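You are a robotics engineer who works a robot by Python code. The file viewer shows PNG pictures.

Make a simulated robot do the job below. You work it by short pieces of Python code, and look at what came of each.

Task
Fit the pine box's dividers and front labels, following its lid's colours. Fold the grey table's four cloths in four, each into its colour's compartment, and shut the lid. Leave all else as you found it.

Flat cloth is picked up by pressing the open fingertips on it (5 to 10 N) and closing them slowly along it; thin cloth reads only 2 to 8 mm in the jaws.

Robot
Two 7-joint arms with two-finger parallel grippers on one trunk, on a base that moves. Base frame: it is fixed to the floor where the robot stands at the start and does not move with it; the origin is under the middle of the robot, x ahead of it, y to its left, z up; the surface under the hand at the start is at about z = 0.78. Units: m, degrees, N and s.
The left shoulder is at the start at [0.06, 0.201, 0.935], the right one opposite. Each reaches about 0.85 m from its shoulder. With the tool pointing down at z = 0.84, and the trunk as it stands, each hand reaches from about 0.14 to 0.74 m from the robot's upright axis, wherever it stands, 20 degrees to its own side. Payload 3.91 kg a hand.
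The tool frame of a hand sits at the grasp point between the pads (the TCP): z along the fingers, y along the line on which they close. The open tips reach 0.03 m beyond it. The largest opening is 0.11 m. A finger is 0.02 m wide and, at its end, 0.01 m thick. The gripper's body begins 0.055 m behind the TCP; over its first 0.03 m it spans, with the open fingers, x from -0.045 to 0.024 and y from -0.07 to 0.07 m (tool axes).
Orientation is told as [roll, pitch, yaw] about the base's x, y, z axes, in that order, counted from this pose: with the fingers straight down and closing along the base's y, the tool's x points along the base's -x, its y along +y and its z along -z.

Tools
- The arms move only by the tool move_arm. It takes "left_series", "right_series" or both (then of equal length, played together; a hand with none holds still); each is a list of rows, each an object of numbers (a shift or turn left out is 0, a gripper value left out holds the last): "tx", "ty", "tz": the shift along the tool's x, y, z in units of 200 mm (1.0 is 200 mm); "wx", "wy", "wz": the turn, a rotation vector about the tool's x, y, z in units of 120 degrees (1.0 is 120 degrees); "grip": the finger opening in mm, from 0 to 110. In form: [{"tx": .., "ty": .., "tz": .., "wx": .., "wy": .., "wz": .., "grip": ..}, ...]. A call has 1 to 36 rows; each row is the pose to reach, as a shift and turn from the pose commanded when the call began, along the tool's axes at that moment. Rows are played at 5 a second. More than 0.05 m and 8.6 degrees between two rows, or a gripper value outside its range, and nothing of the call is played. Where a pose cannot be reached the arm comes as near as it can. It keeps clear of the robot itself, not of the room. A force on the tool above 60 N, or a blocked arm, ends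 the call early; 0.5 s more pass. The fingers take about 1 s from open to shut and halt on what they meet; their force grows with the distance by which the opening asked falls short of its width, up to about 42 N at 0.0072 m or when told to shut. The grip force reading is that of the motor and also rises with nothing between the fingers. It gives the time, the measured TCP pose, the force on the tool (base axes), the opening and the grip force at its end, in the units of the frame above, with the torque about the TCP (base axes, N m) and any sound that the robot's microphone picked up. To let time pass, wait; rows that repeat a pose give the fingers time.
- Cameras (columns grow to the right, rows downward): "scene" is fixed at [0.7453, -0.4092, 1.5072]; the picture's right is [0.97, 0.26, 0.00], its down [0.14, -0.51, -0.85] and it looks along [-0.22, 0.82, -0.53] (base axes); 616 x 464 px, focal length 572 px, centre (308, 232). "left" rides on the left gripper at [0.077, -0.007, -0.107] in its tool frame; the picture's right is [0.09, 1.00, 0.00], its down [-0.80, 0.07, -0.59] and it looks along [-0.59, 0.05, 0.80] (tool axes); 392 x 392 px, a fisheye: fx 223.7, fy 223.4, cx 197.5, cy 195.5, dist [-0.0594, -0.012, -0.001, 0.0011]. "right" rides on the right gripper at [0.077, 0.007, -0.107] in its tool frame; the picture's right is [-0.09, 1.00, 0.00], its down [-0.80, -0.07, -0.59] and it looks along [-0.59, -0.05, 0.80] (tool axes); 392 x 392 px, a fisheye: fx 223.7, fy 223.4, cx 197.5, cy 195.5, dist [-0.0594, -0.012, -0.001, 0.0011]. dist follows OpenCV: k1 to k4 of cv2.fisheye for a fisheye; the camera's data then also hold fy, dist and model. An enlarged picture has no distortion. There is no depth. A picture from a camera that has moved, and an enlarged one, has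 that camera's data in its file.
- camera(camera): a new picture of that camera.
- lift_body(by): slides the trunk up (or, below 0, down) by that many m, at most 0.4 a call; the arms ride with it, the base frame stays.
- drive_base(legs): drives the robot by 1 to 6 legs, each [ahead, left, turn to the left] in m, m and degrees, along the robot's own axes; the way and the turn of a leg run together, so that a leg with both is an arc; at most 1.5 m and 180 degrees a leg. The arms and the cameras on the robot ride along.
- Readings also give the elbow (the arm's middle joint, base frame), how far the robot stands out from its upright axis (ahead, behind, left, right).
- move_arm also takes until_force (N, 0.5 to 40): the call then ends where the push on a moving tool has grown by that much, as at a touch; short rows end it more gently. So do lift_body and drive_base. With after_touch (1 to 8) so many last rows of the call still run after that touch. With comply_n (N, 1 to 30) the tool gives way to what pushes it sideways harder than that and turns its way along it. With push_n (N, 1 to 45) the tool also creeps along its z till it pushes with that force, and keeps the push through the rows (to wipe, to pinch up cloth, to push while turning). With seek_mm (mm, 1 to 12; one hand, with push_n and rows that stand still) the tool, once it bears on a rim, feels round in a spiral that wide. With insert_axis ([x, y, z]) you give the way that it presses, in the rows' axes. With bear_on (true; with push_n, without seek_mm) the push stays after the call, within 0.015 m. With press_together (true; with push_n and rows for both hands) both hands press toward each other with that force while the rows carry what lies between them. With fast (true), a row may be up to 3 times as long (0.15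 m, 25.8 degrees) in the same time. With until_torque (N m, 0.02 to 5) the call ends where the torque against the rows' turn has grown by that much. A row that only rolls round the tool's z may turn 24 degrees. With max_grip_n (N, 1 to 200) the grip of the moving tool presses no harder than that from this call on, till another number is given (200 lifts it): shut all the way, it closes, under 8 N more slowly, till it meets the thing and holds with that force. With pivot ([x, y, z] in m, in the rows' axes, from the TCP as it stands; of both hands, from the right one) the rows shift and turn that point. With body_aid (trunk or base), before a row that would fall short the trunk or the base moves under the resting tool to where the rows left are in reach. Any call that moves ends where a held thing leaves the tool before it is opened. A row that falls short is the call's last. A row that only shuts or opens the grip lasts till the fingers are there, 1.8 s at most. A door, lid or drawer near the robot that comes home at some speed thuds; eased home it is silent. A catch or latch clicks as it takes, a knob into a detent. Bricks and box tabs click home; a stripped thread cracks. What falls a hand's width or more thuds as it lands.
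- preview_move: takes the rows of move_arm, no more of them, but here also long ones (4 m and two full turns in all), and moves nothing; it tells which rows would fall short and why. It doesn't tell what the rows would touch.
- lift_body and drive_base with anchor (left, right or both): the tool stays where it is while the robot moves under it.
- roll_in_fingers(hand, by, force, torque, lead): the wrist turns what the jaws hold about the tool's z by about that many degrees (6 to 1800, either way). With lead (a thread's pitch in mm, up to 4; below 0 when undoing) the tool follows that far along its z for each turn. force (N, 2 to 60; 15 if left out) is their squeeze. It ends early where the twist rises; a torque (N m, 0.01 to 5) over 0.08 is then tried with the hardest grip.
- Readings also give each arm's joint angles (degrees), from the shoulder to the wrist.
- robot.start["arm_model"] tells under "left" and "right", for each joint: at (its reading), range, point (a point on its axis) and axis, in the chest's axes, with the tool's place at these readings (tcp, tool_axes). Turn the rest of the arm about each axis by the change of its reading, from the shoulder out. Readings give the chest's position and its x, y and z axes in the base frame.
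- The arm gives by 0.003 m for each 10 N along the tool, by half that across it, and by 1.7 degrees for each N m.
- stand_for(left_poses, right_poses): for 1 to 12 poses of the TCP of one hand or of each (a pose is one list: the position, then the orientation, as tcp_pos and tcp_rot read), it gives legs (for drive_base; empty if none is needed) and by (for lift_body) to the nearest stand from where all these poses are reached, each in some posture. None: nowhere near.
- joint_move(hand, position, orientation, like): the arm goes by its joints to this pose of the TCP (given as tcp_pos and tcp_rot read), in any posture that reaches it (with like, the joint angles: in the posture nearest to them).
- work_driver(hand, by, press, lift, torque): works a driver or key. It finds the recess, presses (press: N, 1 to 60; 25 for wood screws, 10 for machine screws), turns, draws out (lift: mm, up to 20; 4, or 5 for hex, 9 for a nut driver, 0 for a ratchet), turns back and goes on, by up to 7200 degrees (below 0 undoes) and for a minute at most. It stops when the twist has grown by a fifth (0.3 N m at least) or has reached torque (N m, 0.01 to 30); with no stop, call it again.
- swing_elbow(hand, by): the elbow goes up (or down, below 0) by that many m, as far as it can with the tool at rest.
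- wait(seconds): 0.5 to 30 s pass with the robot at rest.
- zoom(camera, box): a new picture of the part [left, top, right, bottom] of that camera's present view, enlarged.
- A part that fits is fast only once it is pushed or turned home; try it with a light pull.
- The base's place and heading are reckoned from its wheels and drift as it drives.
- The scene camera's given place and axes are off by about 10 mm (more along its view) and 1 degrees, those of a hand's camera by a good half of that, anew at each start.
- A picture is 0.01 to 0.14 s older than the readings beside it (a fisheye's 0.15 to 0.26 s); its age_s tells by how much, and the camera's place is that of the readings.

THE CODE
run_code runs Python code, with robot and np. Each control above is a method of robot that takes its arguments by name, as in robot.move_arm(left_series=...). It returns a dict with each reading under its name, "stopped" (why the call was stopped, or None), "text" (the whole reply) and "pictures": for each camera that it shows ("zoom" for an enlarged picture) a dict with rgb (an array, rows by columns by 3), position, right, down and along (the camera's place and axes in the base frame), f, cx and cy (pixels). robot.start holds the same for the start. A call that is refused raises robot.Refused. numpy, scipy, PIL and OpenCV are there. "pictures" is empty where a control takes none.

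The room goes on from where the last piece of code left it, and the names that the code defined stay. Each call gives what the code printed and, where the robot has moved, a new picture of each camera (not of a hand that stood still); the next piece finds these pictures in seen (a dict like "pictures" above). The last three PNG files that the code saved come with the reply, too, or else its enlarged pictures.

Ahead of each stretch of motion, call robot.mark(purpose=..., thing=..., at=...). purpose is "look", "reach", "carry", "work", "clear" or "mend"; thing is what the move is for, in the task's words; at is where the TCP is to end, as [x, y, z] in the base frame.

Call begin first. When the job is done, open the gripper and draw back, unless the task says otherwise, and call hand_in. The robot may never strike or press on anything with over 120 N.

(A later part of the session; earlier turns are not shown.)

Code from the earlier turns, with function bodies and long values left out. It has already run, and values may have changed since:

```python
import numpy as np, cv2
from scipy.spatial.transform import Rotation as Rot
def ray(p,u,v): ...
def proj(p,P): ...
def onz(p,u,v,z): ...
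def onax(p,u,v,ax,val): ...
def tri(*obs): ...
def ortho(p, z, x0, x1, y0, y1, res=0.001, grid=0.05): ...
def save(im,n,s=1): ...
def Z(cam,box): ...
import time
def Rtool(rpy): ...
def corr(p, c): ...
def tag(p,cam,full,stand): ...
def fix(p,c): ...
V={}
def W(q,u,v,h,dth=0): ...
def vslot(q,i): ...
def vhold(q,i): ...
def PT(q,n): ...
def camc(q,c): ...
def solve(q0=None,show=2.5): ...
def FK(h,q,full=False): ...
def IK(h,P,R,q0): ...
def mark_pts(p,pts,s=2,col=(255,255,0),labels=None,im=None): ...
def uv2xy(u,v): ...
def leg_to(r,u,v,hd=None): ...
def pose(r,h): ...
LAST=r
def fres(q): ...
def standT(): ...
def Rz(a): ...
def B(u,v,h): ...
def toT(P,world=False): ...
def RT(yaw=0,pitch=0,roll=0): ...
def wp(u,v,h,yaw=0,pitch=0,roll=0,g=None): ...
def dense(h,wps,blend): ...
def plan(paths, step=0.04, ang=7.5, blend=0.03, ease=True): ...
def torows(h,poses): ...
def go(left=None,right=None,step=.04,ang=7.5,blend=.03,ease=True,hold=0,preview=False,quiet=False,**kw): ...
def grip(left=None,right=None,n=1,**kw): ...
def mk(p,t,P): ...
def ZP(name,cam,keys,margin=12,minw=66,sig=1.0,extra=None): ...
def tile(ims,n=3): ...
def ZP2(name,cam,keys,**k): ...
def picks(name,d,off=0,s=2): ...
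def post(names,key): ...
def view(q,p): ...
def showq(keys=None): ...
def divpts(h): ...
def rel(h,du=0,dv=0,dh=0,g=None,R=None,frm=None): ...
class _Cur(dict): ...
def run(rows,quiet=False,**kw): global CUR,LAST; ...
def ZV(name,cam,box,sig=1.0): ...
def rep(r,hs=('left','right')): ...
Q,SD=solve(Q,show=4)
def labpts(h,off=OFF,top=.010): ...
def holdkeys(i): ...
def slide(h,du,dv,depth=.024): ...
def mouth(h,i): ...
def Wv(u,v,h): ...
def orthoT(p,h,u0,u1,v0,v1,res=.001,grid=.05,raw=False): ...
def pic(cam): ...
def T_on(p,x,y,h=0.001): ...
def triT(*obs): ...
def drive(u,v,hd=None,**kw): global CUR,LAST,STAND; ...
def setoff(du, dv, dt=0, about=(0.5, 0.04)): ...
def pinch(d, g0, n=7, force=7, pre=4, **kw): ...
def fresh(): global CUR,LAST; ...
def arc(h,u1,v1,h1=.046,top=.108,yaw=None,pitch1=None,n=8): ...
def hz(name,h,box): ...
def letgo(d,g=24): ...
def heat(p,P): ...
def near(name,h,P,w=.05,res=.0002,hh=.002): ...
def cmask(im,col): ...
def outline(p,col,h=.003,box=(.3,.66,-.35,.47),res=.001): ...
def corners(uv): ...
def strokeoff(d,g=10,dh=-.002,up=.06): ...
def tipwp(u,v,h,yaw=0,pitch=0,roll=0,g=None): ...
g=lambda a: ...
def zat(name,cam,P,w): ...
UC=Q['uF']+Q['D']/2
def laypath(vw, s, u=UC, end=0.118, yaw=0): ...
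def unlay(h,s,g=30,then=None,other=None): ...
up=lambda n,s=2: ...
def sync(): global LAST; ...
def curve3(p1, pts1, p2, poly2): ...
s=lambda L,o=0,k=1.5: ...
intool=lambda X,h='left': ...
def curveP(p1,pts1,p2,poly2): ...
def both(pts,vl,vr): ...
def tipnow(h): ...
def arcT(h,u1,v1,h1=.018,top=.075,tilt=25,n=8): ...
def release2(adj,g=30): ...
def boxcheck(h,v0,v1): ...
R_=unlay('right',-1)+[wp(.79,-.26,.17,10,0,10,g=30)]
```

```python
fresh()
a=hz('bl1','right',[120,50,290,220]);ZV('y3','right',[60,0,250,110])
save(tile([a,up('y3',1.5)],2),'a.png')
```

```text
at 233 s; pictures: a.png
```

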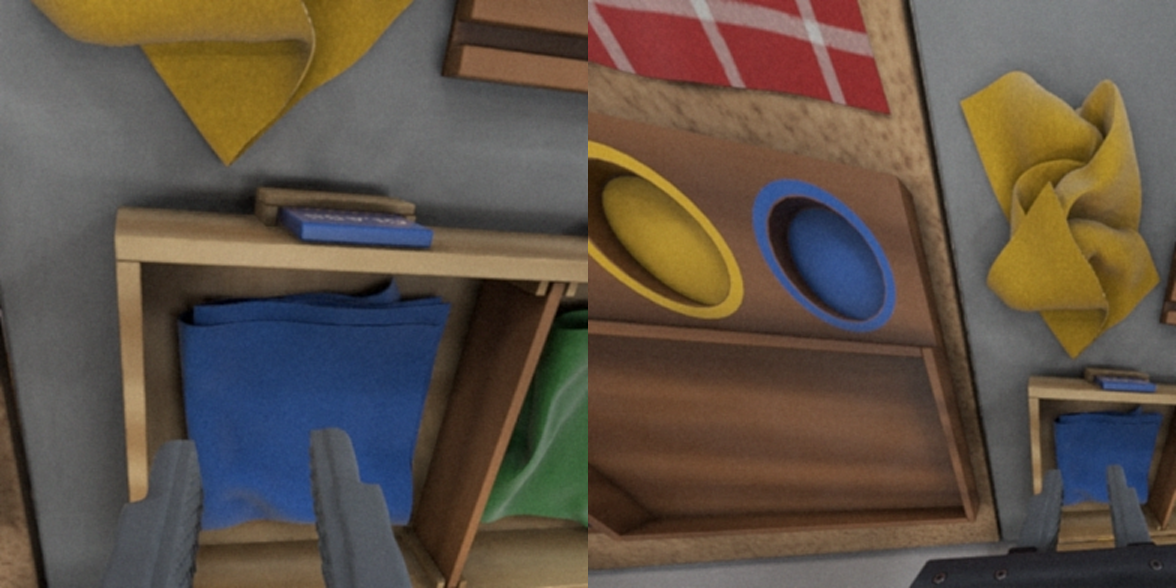

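```python
R_=[wp(.68,-.29,.16,65,g=28),wp(.597,-.31,.11,115,g=28),wp(.596,-.3096,.075,118,g=28)]
go(right=R_,preview=True,ang=8)
mk('reach','yellow cloth',B(.596,-.31,.034));r=go(right=R_,ang=8,blend=.02)
```

```text
16 rows: every row is in reach
right t=237.1 uvh [ 0.5957 -0.3098  0.0746] rpy [  0.2  -0.2 118.3] F [0.4 0.8 1. ] gap 0.0283 gf 0.1 q [39, 41, 20, 105, -53, 40, -100]
at 237 s; pictures: scene, right
```

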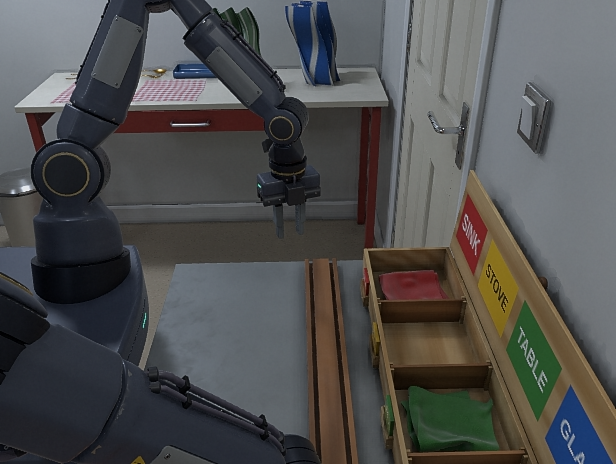

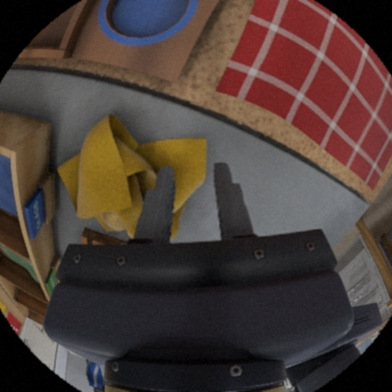

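```python
fresh()
a=near('p2','right',(.60,-.305));save(tile([a,up('p2',1.3)],2),'a.png')
```

```text
at 237 s; pictures: a.png
```

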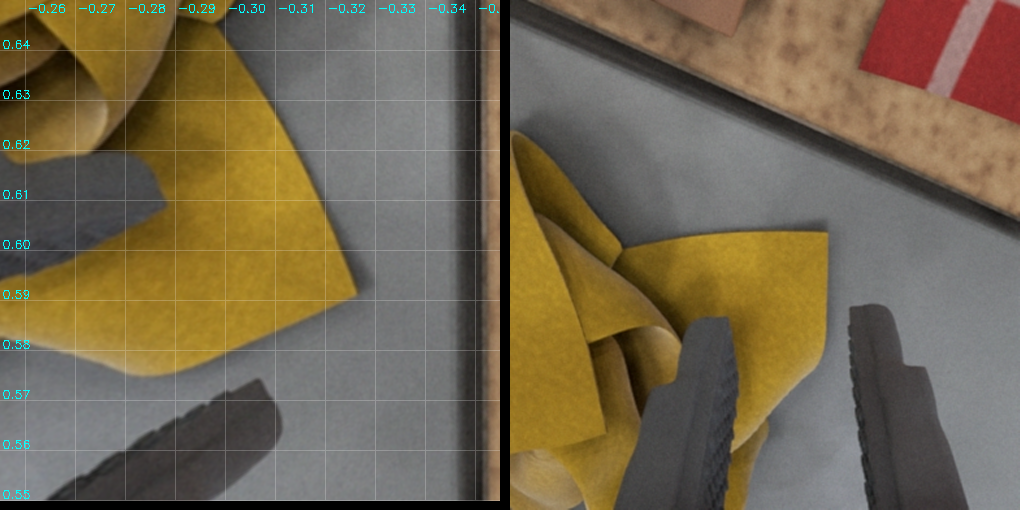

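```python
r=go(right=[wp(.5978,-.3115,.0355,112,g=28)],step=.025)
mk('work','yellow cloth',B(.61,-.307,.034));r=pinch({'right':(.013*.93,.013*.37)},28,pre=3)
save(hz('p3','right',[130,110,260,240]),'a.png')
```

```text
right t=238.3 uvh [ 0.5982 -0.3113  0.036 ] rpy [-3.000e-01 -1.000e-01  1.123e+02] F [0.5 0.3 0.9] gap 0.0283 gf 0.1 q [37, 46, 16, 103, -56, 35, -92]
right t=241.0 uvh [ 0.6108 -0.3066  0.0337] rpy [ -0.4   0.3 112.1] F [1.3 0.4 5.1] gap 0.0021 gf 25.0 q [36, 48, 15, 101, -56, 36, -91]
at 241 s; pictures: scene, right, a.png
```

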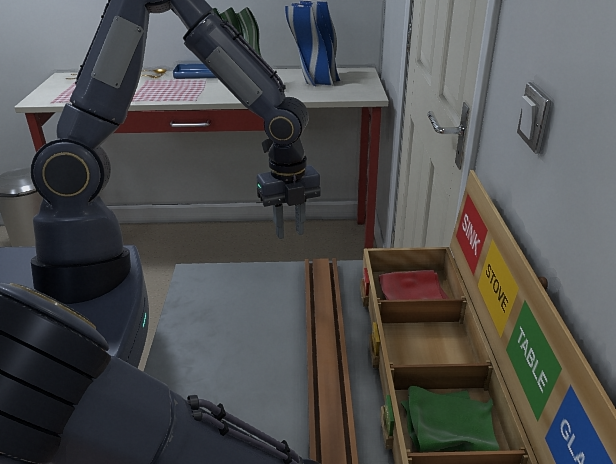

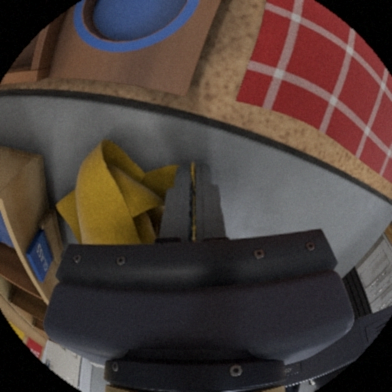

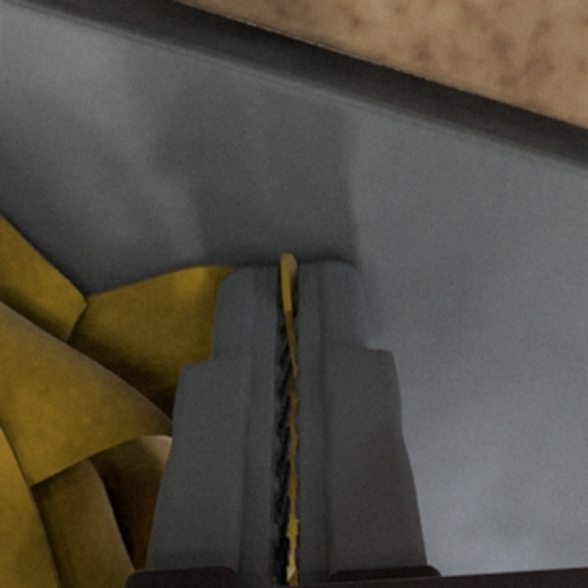

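```python
R_=[wp(.615,-.29,.15,108),wp(.62,-.24,.33,98),wp(.625,-.15,.405,92),wp(.63,-.02,.405,90)]
L=[wp(.595,.32,.18,-72,-12,g=30),wp(.60,.30,.195,-75,-32,g=35),wp(.605,.27,.21,-78,-48,g=40),wp(.61,.24,.22,-80,-62,g=40)]
go(L,R_,preview=True,step=.035,blend=.04)
mk('carry','yellow cloth',B(.495,-.02,.405));r=go(L,R_,step=.035,blend=.04)
r=drive(.035,.045)
```

```text
18 rows: every row is in reach
left t=245.7 uvh [0.6104 0.2409 0.2199] rpy [ -0.2 -62.3 -79.6] F [ 4.8  1.8 -1.5] gap 0.0395 gf 0.0 q [55, 39, 39, 107, 24, 50, -120]
right t=245.7 uvh [ 0.6326 -0.0214  0.4035] rpy [ 0.4 -0.2 89.9] F [0.4 0.3 0.9] gap 0.0021 gf 24.8 q [-6, 31, 35, 77, -32, 91, -47]
left t=247.2 uvh [0.4775 0.2423 0.219 ] rpy [ -0.4 -62.2 -79.3] F [ 4.8  1.8 -1.6] gap 0.0395 gf 0.0 q [55, 39, 39, 106, 24, 50, -120]
right t=247.2 uvh [ 0.5003 -0.0201  0.4022] rpy [ 0.5 -0.2 89.9] F [0.9 0.2 0.8] gap 0.0021 gf 25.0 q [-6, 31, 35, 77, -32, 91, -47]
base [0.031 0.046] 16.1
at 247 s; pictures: scene, right, left
```

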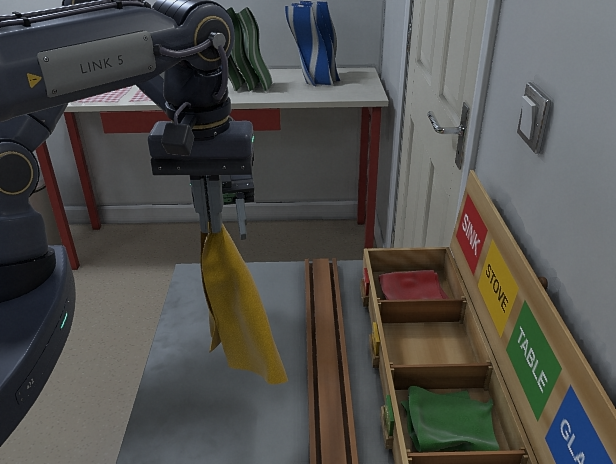

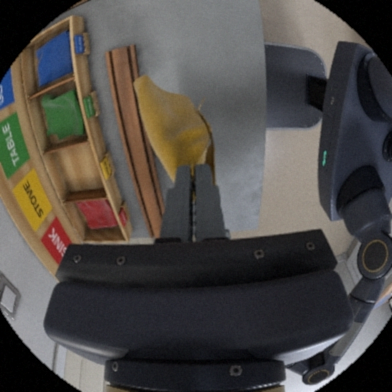

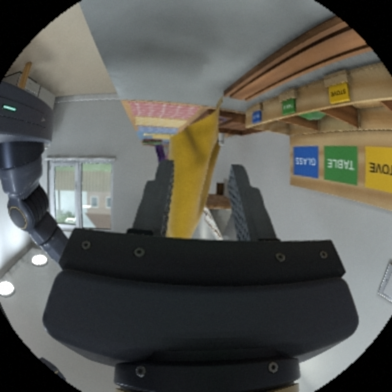

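```python
time.sleep(2.5);fresh();sync()
P=(.495,-.02,.19)
a=zat('p5','scene',P,.17);b=hz('p4','left',[110,70,290,250]);c=hz('p3','right',[130,70,260,200])
save(up('p5',1.5),'a.png');save(tile([b,c],2),'b.png')
```

```text
left sync [-2.2  0.3  0.5]
right sync [-1.4 -0.8  0.8]
at 251 s; pictures: a.png, b.png
```

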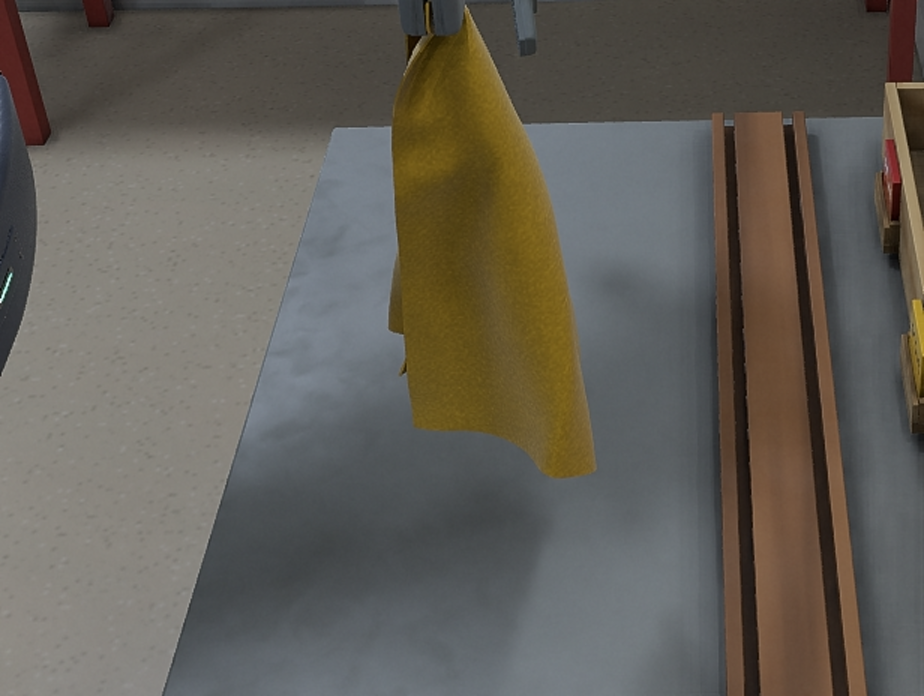

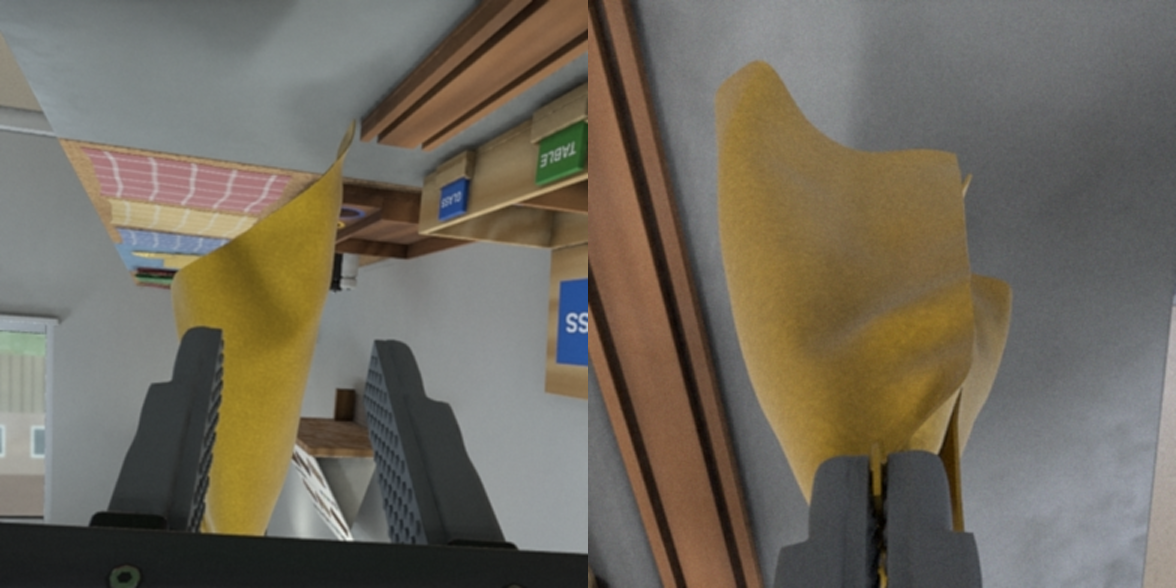

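```python
print('C',triT((V['p5'],415/1.5,428/1.5),(V['p3'],368/1.5,153/1.5)))
print('A',triT((V['p5'],401/1.5,376/1.5),(V['p3'],383/1.5,175/1.5)))
print('D',triT((V['p5'],575/1.5,477/1.5),(V['p3'],172/1.5,62/1.5),(V['p4'],354/1.5,120/1.5)))
time.sleep(2.5);fresh()
a=hz('q4','left',[140,130,230,235]);b=hz('q3','right',[180,92,248,185]);c=zat('q5','scene',(.48,-.01,.17),.06)
save(tile([a,b,c],3),'b.png')
```

```text
C (array([ 0.4695, -0.0419,  0.1597]), [0.003, 0.003])
A (array([ 0.4664, -0.0401,  0.1916]), [0.0027, 0.0027])
D (array([ 0.5526, -0.0366,  0.0717]), [0.034, 0.0357, 0.0274])
at 253 s; pictures: b.png
```

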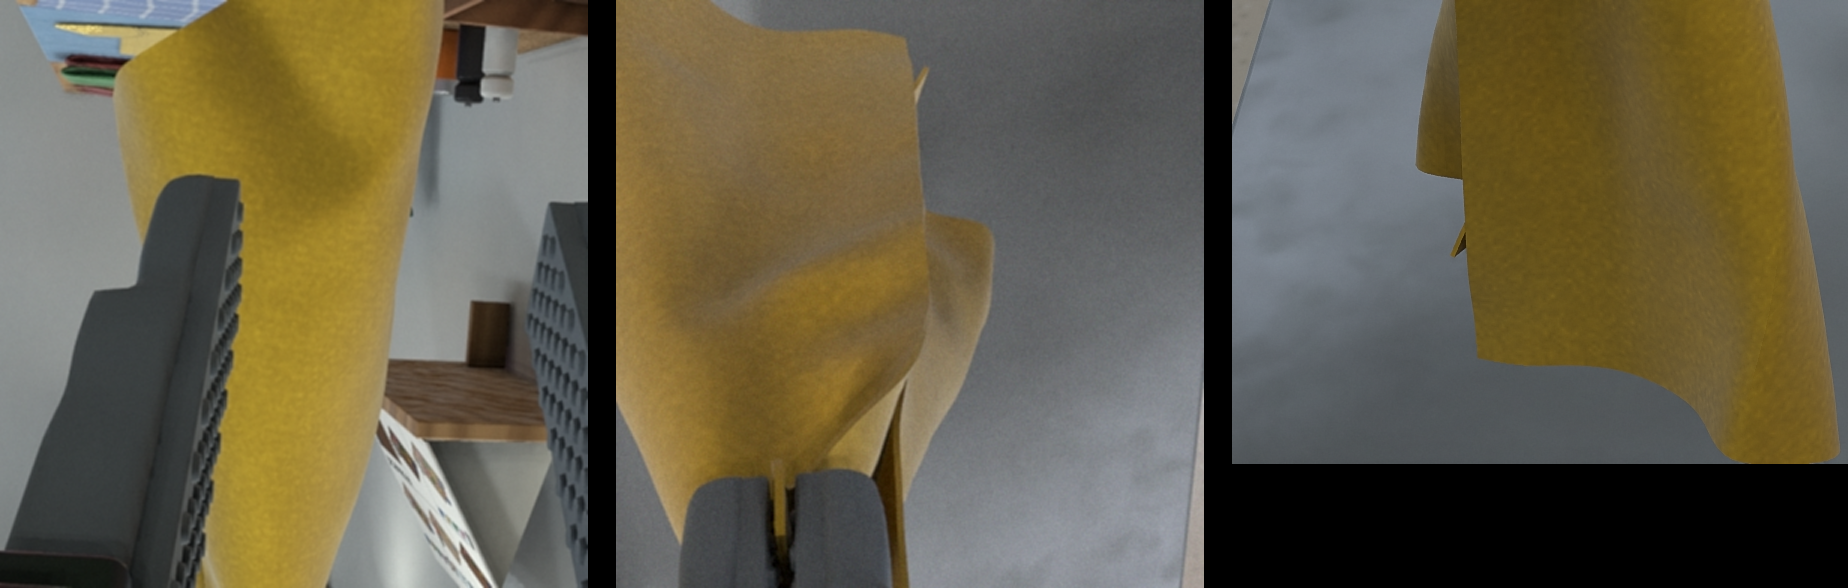

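```python
Rl=RT(-88,-80);Atip=B(.478,-.012,.168)
R_=[wp(.50,-.02,.405,0)]
L=[(Atip-Rl[:,2]*(.03+.085),Rl,30)]
go(L,R_,preview=True,ang=5.5)
mk('reach','yellow cloth',Atip);r=go(L,R_,ang=5.5)
```

```text
18 rows: every row is in reach
left t=256.6 uvh [0.4741 0.1002 0.1878] rpy [ -1.  -79.6 -86.9] F [ 5.3  1.9 -1.5] gap 0.0304 gf 0.1 q [46, 63, 45, 107, 28, 40, -129]
right t=256.6 uvh [ 0.4991 -0.0201  0.4056] rpy [ 0.   0.2 -0. ] F [ 0.  -0.2  0.1] gap 0.0021 gf 24.2 q [-18, 28, 16, 76, -24, 88, 37]
at 257 s; pictures: scene, right, left
```

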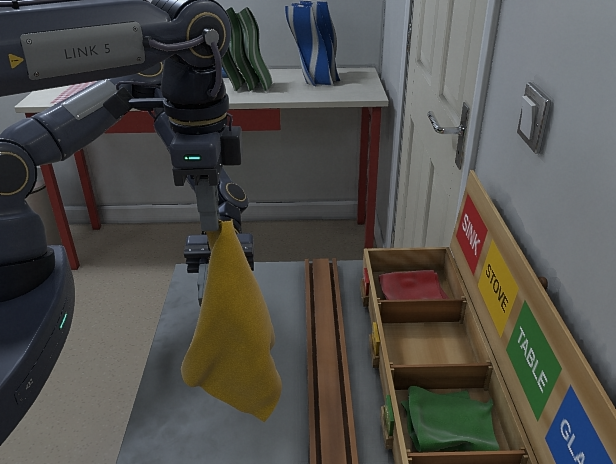

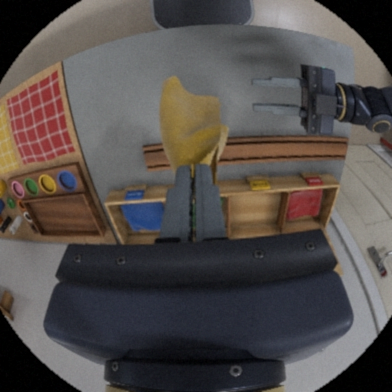

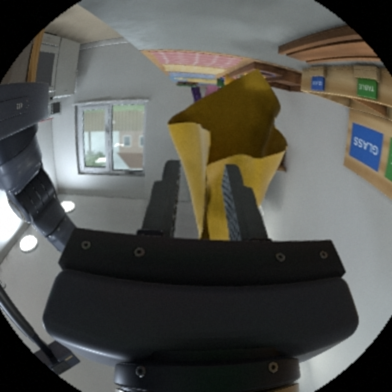

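```python
time.sleep(2.5);fresh()
P=(.478,.0085,.17)
ims=[zat('q4','left',P,.05),zat('q3','right',P,.06),zat('q5','scene',P,.09)]
for n in('q4','q3','q5'): print(n,proj(view(Q,V[n]),Wv(*P)))
save(tile([up('q4',1.5),up('q3',1.5),ims[2]],3),'b.png')
```

```text
q4 [193.99132662 214.93964837]
q3 [187.03745442 224.06102766]
q5 [308.0057002  231.98896454]
at 258 s; pictures: b.png
```

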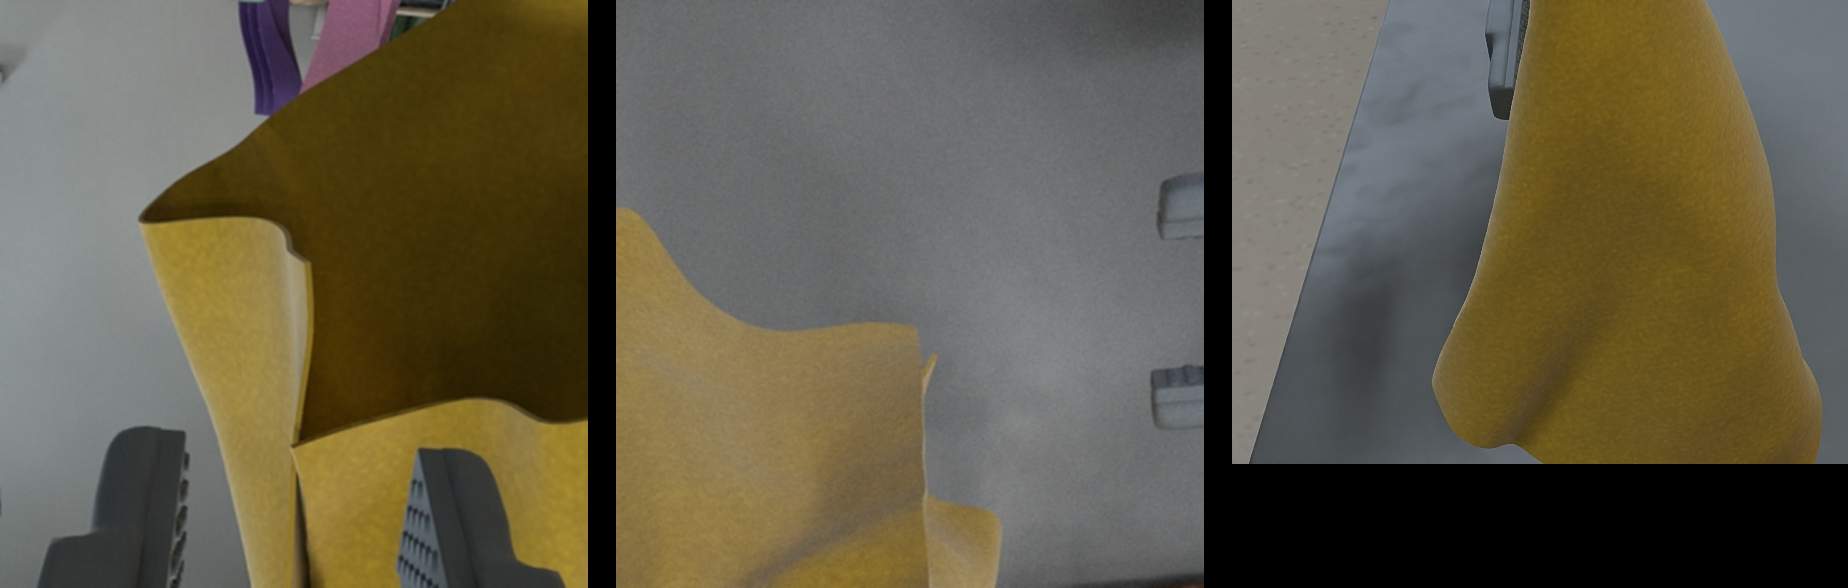

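```python
C_,e=triT((V['q4'],309/1.5,263/1.5),(V['q3'],301/1.5,327/1.5));print('C',C_,e,intool(C_))
A_,e=triT((V['q4'],292/1.5,446/1.5),(V['q3'],321/1.5,356/1.5));print('A',A_,e,intool(A_))
print('CD');curveP(V['q3'],s([(890,323),(860,323),(820,328),(780,331)],616),V['q4'],s([(309,263),(290,248),(288,232),(275,221),(245,216),(180,219),(142,220)]))
print('A edge');curveP(V['q3'],s([(930,372)],616),V['q4'],s([(292,446),(350,428),(420,408),(470,398)]))
```

```text
C [0.4791 0.0147 0.1579] [0.0006, 0.0006] [0.014  0.002  0.0896]
A [0.4794 0.0167 0.1914] [0.0001, 0.0001] [-0.0186  0.0022  0.0816]
CD
[0.477  0.0077 0.1569] [0.0, 0.0] [ 0.0137 -0.0004  0.0966] [195. 166.]
[ 4.767e-01 -1.000e-04  1.551e-01] [0.0, 0.0] [ 0.0141 -0.001   0.1046] [192. 155.]
[ 0.4768 -0.0106  0.1559] [0.0, 0.0] [ 0.0114 -0.0012  0.1147] [190. 153.]
[ 0.4765 -0.0212  0.1566] [0.0, 0.0] [ 0.0088 -0.0019  0.125 ] [187. 150.]
A edge
[0.4829 0.015  0.1907] [0.0, 0.0] [-0.0182  0.0057  0.0835] [206. 294.]
at 258 s; pictures: none, as the robot has not moved
```

```python
Rl=RT(-92,-85);Atip=B(.4772,-.007,.1675)
L=[(Atip-Rl[:,2]*(.03+.05),Rl,24),(Atip-Rl[:,2]*.03,Rl,22)]
go(L,preview=True,step=.025,ang=6,blend=.015)
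r=go(L,step=.025,ang=6,blend=.015)
a=zat('q4','left',(.478,.005,.168),.035)
mk('work','yellow cloth',Atip);r=grip(left=0,max_grip_n=30)
b=zat('q4','left',(.478,.005,.168),.035);c=zat('q3','right',(.478,.005,.168),.05)
save(tile([a,b,c],3),'b.png')
```

```text
5 rows: every row is in reach
left t=259.5 uvh [0.4781 0.0228 0.1703] rpy [  4.8 -85.3 -96.8] F [ 5.7  2.3 -1.6] gap 0.0227 gf 0.1 q [38, 76, 46, 101, 29, 38, -133]
left t=261.2 uvh [0.4781 0.0225 0.1701] rpy [  2.2 -85.4 -94.1] F [ 5.4  2.1 -1.5] gap 0.0018 gf 25.5 q [38, 76, 46, 101, 29, 38, -132]
at 261 s; pictures: scene, left, b.png
```

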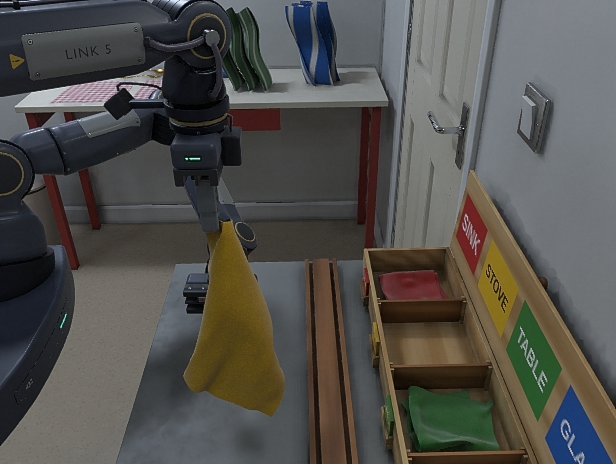

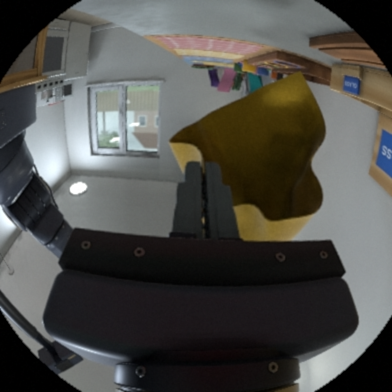

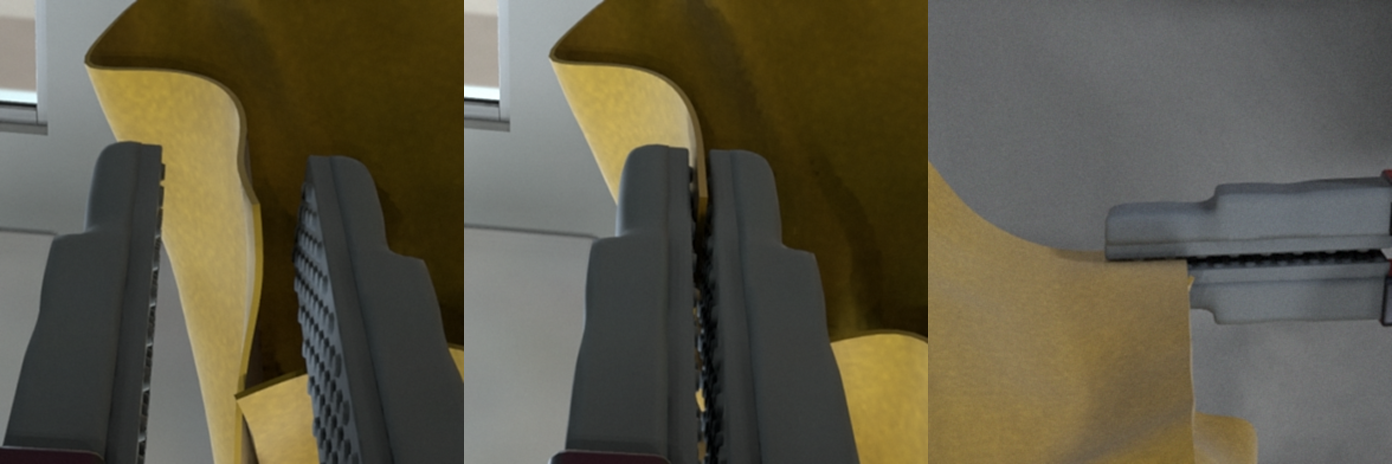

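```python
L=[];R_=[]
for k,ph in zip((.25,.5,.75,1),(66,44,23,4)):
    rt=np.array([.499,-.02,.376])*(1-k)+np.array([.45,-.05,.295])*k
    lt=rt+[-.02*(1-k),.197*np.cos(np.radians(ph)),-.197*np.sin(np.radians(ph))]
    R_.append(tipwp(*rt,-90*min(1,k*1.25),45*max(0,(k-.2)/.8)));L.append(tipwp(*lt,-90,-85*(1-k)))
go(L,R_,preview=True,step=.025,ang=6,blend=.01)
mk('work','yellow cloth',L[-1][0]);r=go(L,R_,step=.025,ang=6,blend=.01)
```

```text
21 rows: every row is in reach
left t=266.5 uvh [0.4506 0.1456 0.3125] rpy [  0.1   0.2 -90.1] F [ 2.9  1.4 -1.2] gap 0.0018 gf 25.3 q [-17, 22, 10, 100, -24, 68, -53]
right t=266.5 uvh [ 0.4501 -0.0711  0.3167] rpy [  0.6  45.  -89.5] F [ 0.5 -0.1 -0.4] gap 0.0021 gf 24.5 q [7, 16, 6, 108, 27, 59, 74]
at 267 s; pictures: scene, right, left
```

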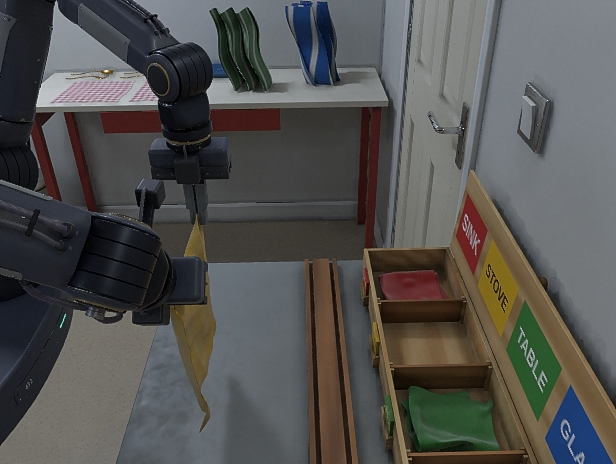

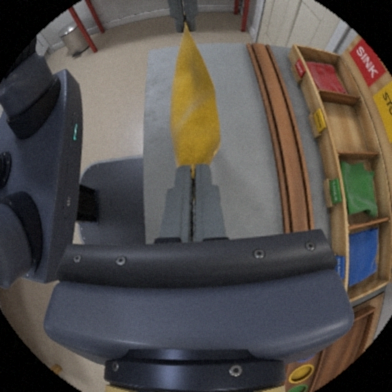

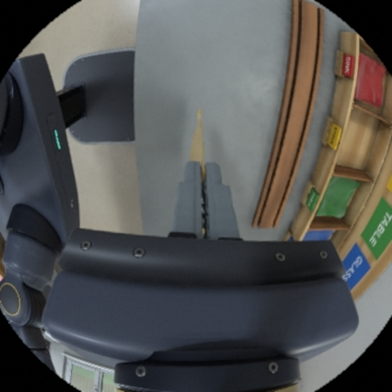

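```python
time.sleep(2);fresh()
P=(.45,.05,.17)
a=zat('p5','scene',P,.17);b=hz('p4','left',[130,90,280,240]);c=hz('p3','right',[110,80,280,250])
save(tile([b,c,a],3),'b.png')
```

```text
at 267 s; pictures: b.png
```

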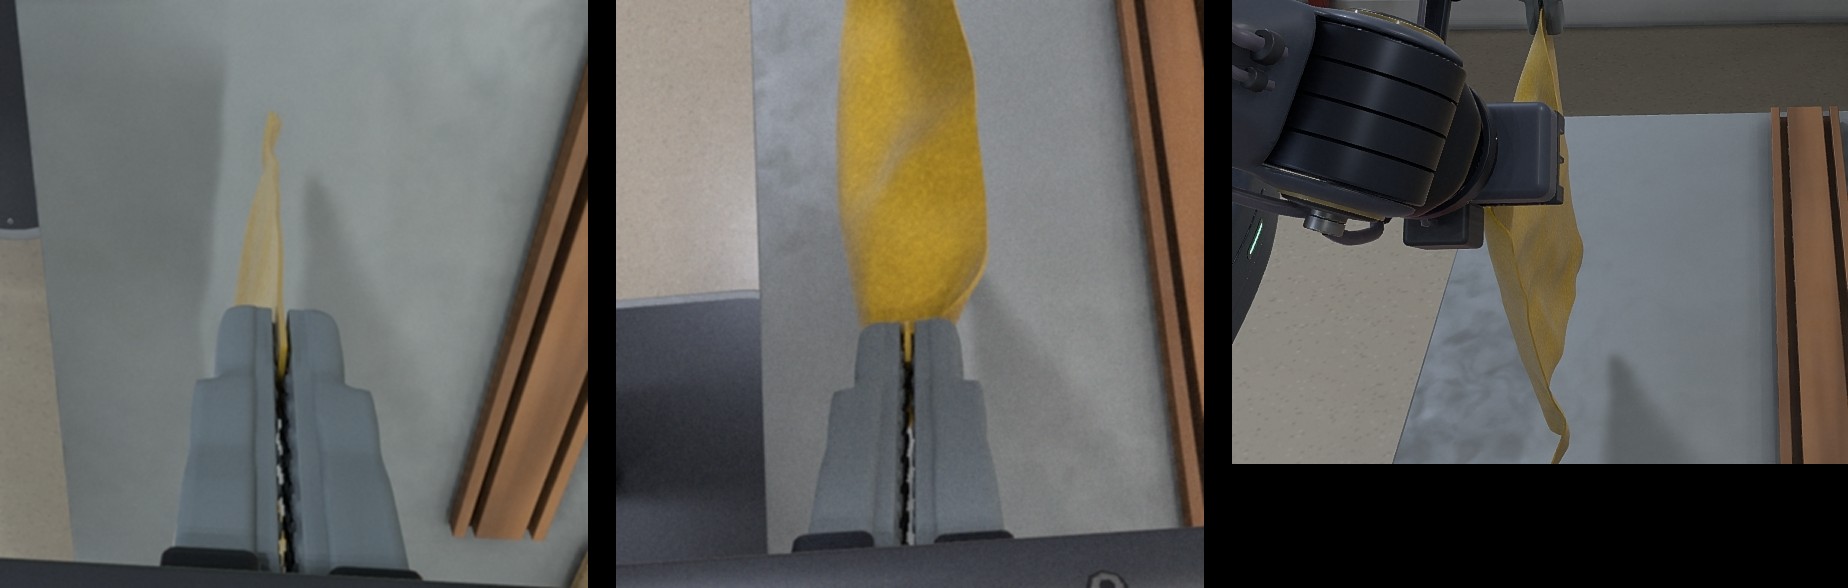

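```python
pts=[(.33,.285),(.295,.255),(.295,.15),(.37,.095),(.47,.055),(.56,.032),(.598,.026)]
L=[tipwp(u,.154,h,-90) for u,h in pts];R_=[tipwp(u,-.054,h+.008,-90,45) for u,h in pts]
go(L,R_,preview=True,step=.025,blend=.025)
```

```text
26 rows: every row is in reach
at 267 s; pictures: scene
```

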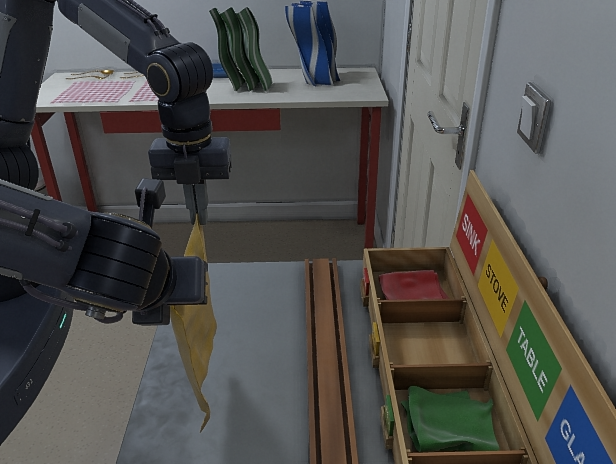

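```python
mk('work','yellow cloth',L[-1][0]);r=go(L,R_,step=.025,blend=.025)
```

```text
left t=272.8 uvh [0.5979 0.1548 0.0557] rpy [  0.1   0.2 -90.1] F [ 2.6  0.5 -1.2] gap 0.0018 gf 25.0 q [-4, 65, 7, 76, -37, 48, -57]
right t=272.8 uvh [ 0.597  -0.0745  0.0542] rpy [ -0.4  45.2 -90.5] F [ 0.3  0.1 -0.7] gap 0.0021 gf 25.0 q [9, 65, -6, 74, 39, 53, 52]
at 273 s; pictures: scene, right, left
```

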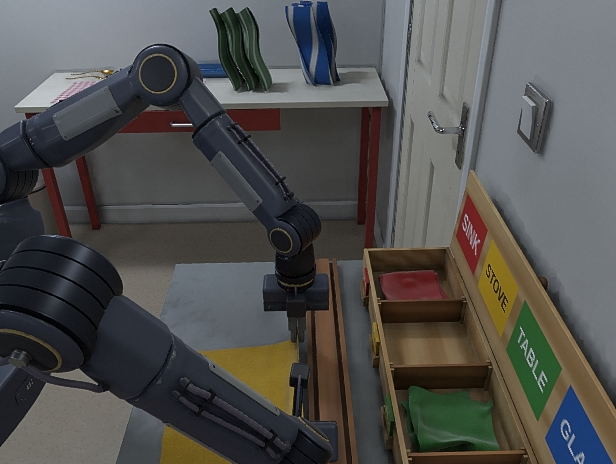

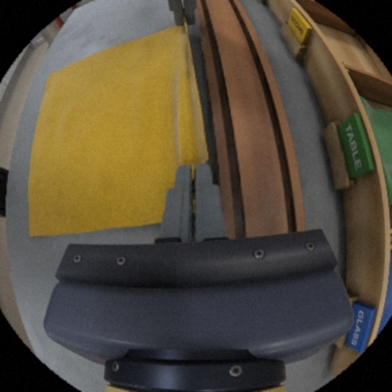

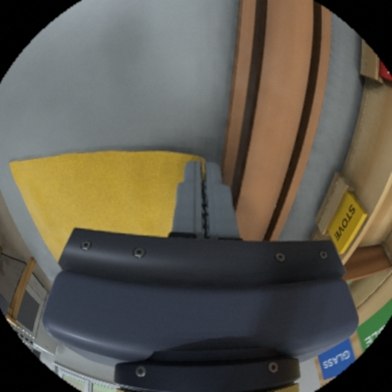

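```python
fresh()
save(tile([orthoT(pic(c),.003,.32,.66,-.14,.24,.0007,.02) for c in('left','right','scene')],3),'b.png')
```

```text
at 273 s; pictures: b.png
```

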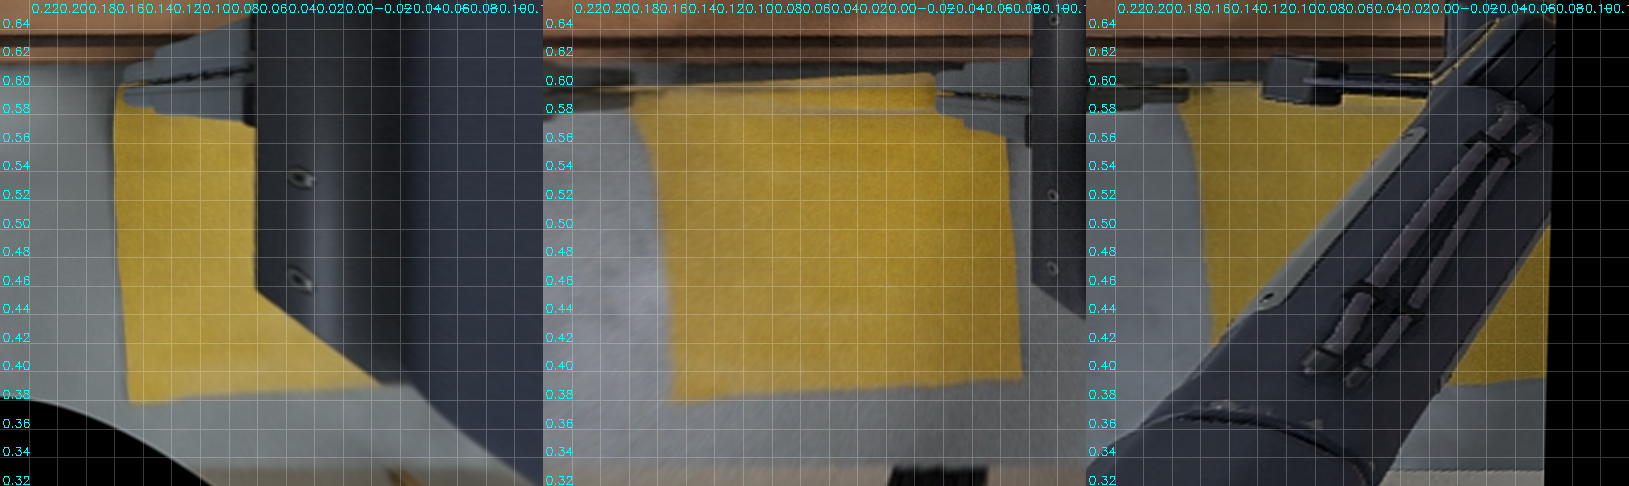

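```python
def arcG(h,u1,v1,h1,top,tilt,dyaw,n=8):
    a=tipnow(h);R0=pose(LAST,h)[1];out=[];F=standT()[0].T@Rz(Q['th'])
    for k in range(1,n+1):
        t=np.pi*k/n;s_=.8*(1-np.cos(t))/2+.2*k/n
        hh=a[2]+(h1-a[2])*s_+(top-(a[2]+h1)/2)*np.sin(t)
        R=F@Rot.from_euler('yz',[tilt*k/n,dyaw*k/n],degrees=True).as_matrix()@F.T@R0
        out.append((B(a[0]+(u1-a[0])*s_,a[1]+(v1-a[1])*s_,hh)-R[:,2]*.03,R,None))
    return out
L=arcG('left',.402,.1425,.018,.075,-25,3);R_=arcG('right',.408,-.0645,.025,.083,-20,3)
go(L,R_,preview=True,step=.025,blend=0)
mk('work','yellow cloth',L[-1][0]);r=go(L,R_,step=.025,blend=0)
```

```text
12 rows: every row is in reach
left t=275.7 uvh [0.3889 0.1415 0.0455] rpy [ 24.8   0.2 -87. ] F [ 3.   0.9 -0.5] gap 0.0018 gf 25.3 q [-69, 81, -49, 134, -32, -31, -7]
right t=275.7 uvh [ 0.4012 -0.0873  0.0441] rpy [ 27.   42.  -68.4] F [ 0.5  0.4 -0.2] gap 0.0018 gf 25.1 q [47, 57, 24, 123, 56, 11, -12]
at 276 s; pictures: scene, right, left
```

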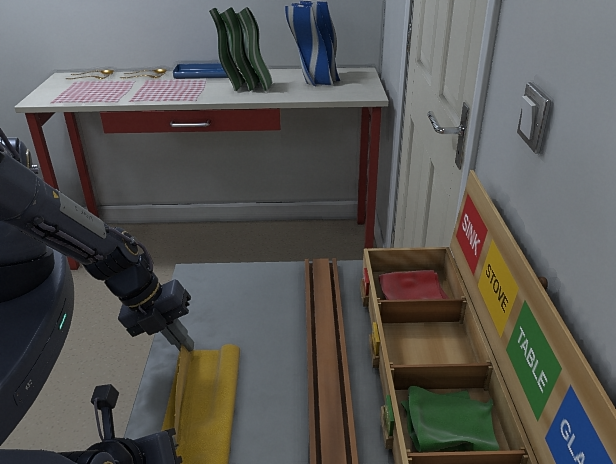

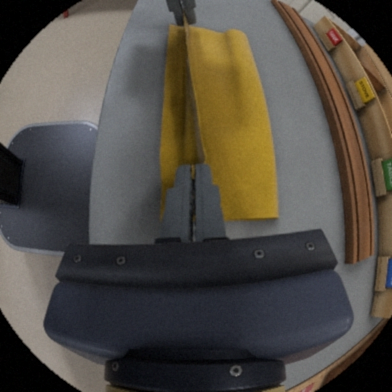

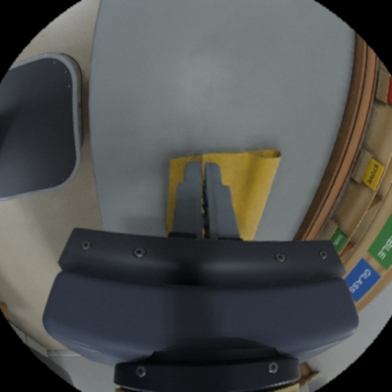

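```python
fresh()
a=hz('p3','left',[130,90,310,240]);b=hz('p4','right',[120,60,320,250]);c=zat('p5','scene',(.44,.03,0),.13)
save(tile([a,b,c],3),'a.png')
save(tile([orthoT(pic(c),.003,.34,.56,-.13,.21,.0006,.02) for c in('left','right','scene')],3),'b.png')
```

```text
at 276 s; pictures: a.png, b.png
```

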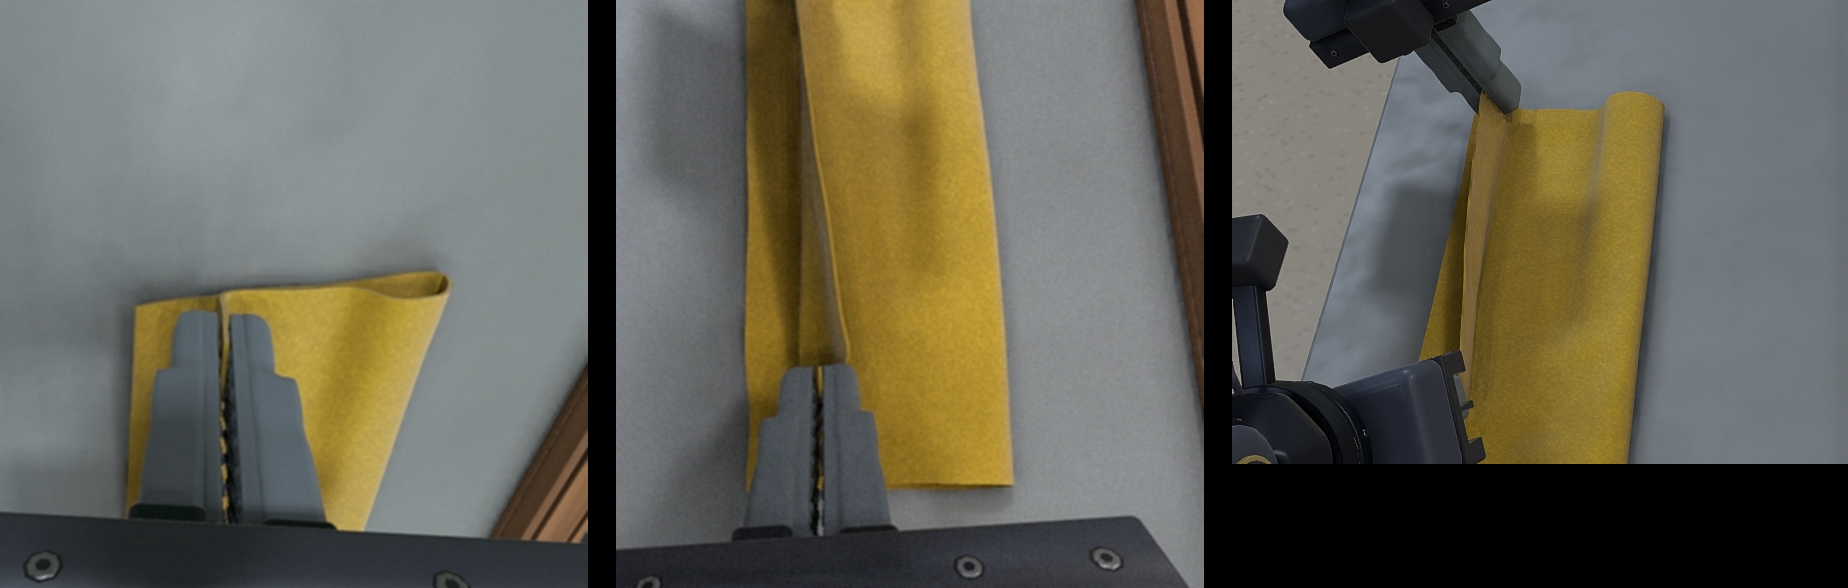

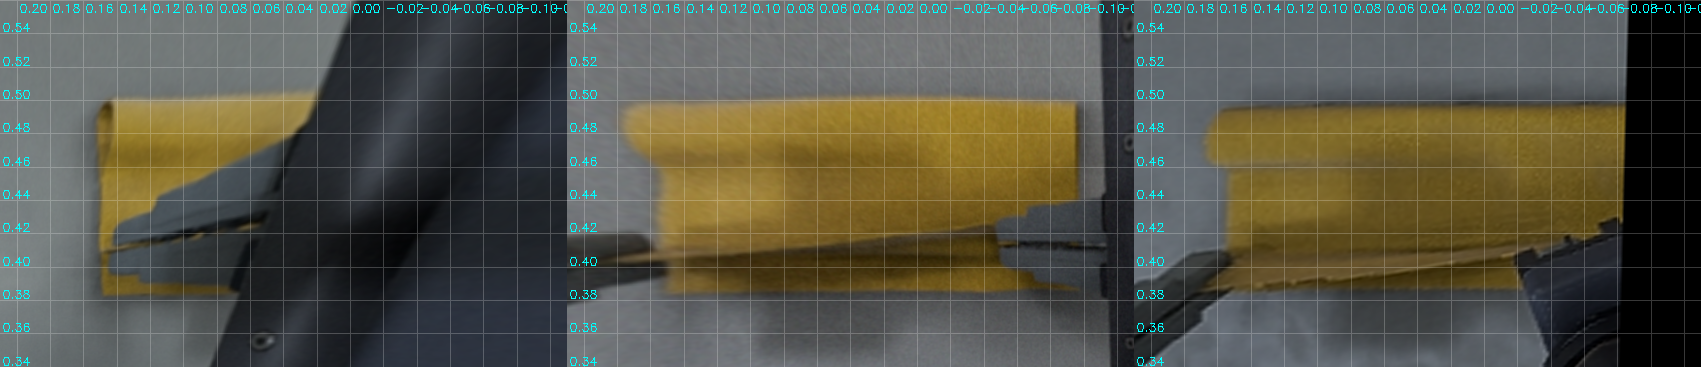

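```python
go(right=[rel('right',-.016,0,-.002)],step=.01,quiet=True)
mk('clear','yellow cloth',B(.38,.14,.10));r=release2({'left':(0,0),'right':(0,0)})
L=[wp(.41,.10,.115,-45,0,8,g=40),wp(.441,.03,.08,0,g=44)];R_=[wp(.42,-.20,.14,-55,25,10,g=30),wp(.47,-.25,.18,-25,10,0,g=30)]
go(L,R_,preview=True)
mk('reach','yellow cloth',B(.441,.03,.036));r=go(L,R_,blend=.025)
```

```text
left t=279.5 uvh [0.3807 0.1414 0.0967] rpy [ 25.    0.3 -86.9] F [ 3.3  1.  -0.8] gap 0.0297 gf 0.0 q [-73, 68, -52, 138, -40, -23, -6]
right t=279.5 uvh [ 0.3883 -0.1224  0.0799] rpy [ 27.5  42.  -68.1] F [ 0.4 -0.4 -0.5] gap 0.0297 gf 0.2 q [46, 46, 18, 126, 52, 22, -6]
14 rows: every row is in reach
left t=282.8 uvh [0.4414 0.0294 0.0804] rpy [-0.1  0.1  0.2] F [-0.6  0.2 -0.5] gap 0.0437 gf 0.1 q [-43, 60, -18, 102, -3, 31, 35]
right t=282.8 uvh [ 0.4715 -0.2494  0.1795] rpy [ -0.4  10.3 -24.7] F [ 0.4 -0.5 -0.4] gap 0.0297 gf 0.0 q [0, 32, -15, 98, -12, 57, 20]
at 283 s; pictures: scene, right, left
```

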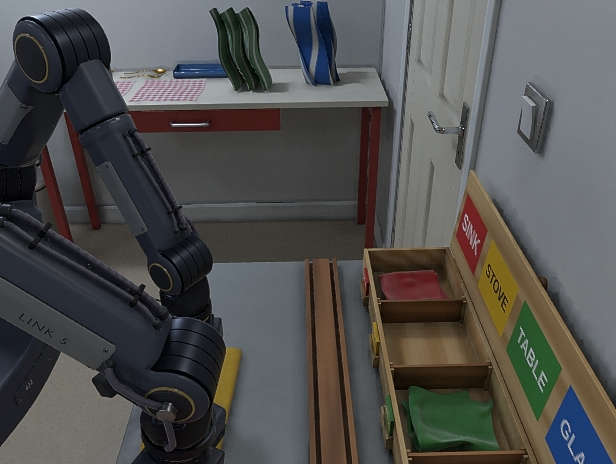

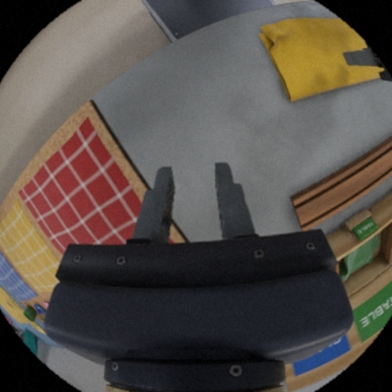

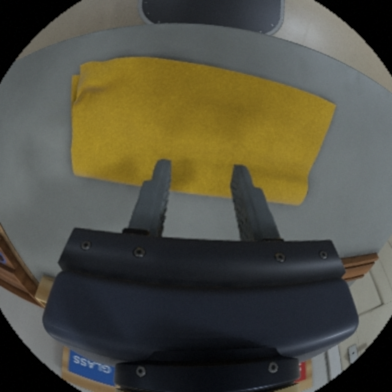

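```python
fresh()
a=hz('p3','left',[50,60,340,240]);b=zat('p5','scene',(.44,.03,0),.13)
save(tile([a,b],2),'a.png')
save(tile([orthoT(pic(c),.004,.34,.56,-.13,.21,.0006,.02) for c in('left','right','scene')],3),'b.png')
```

```text
at 283 s; pictures: a.png, b.png
```

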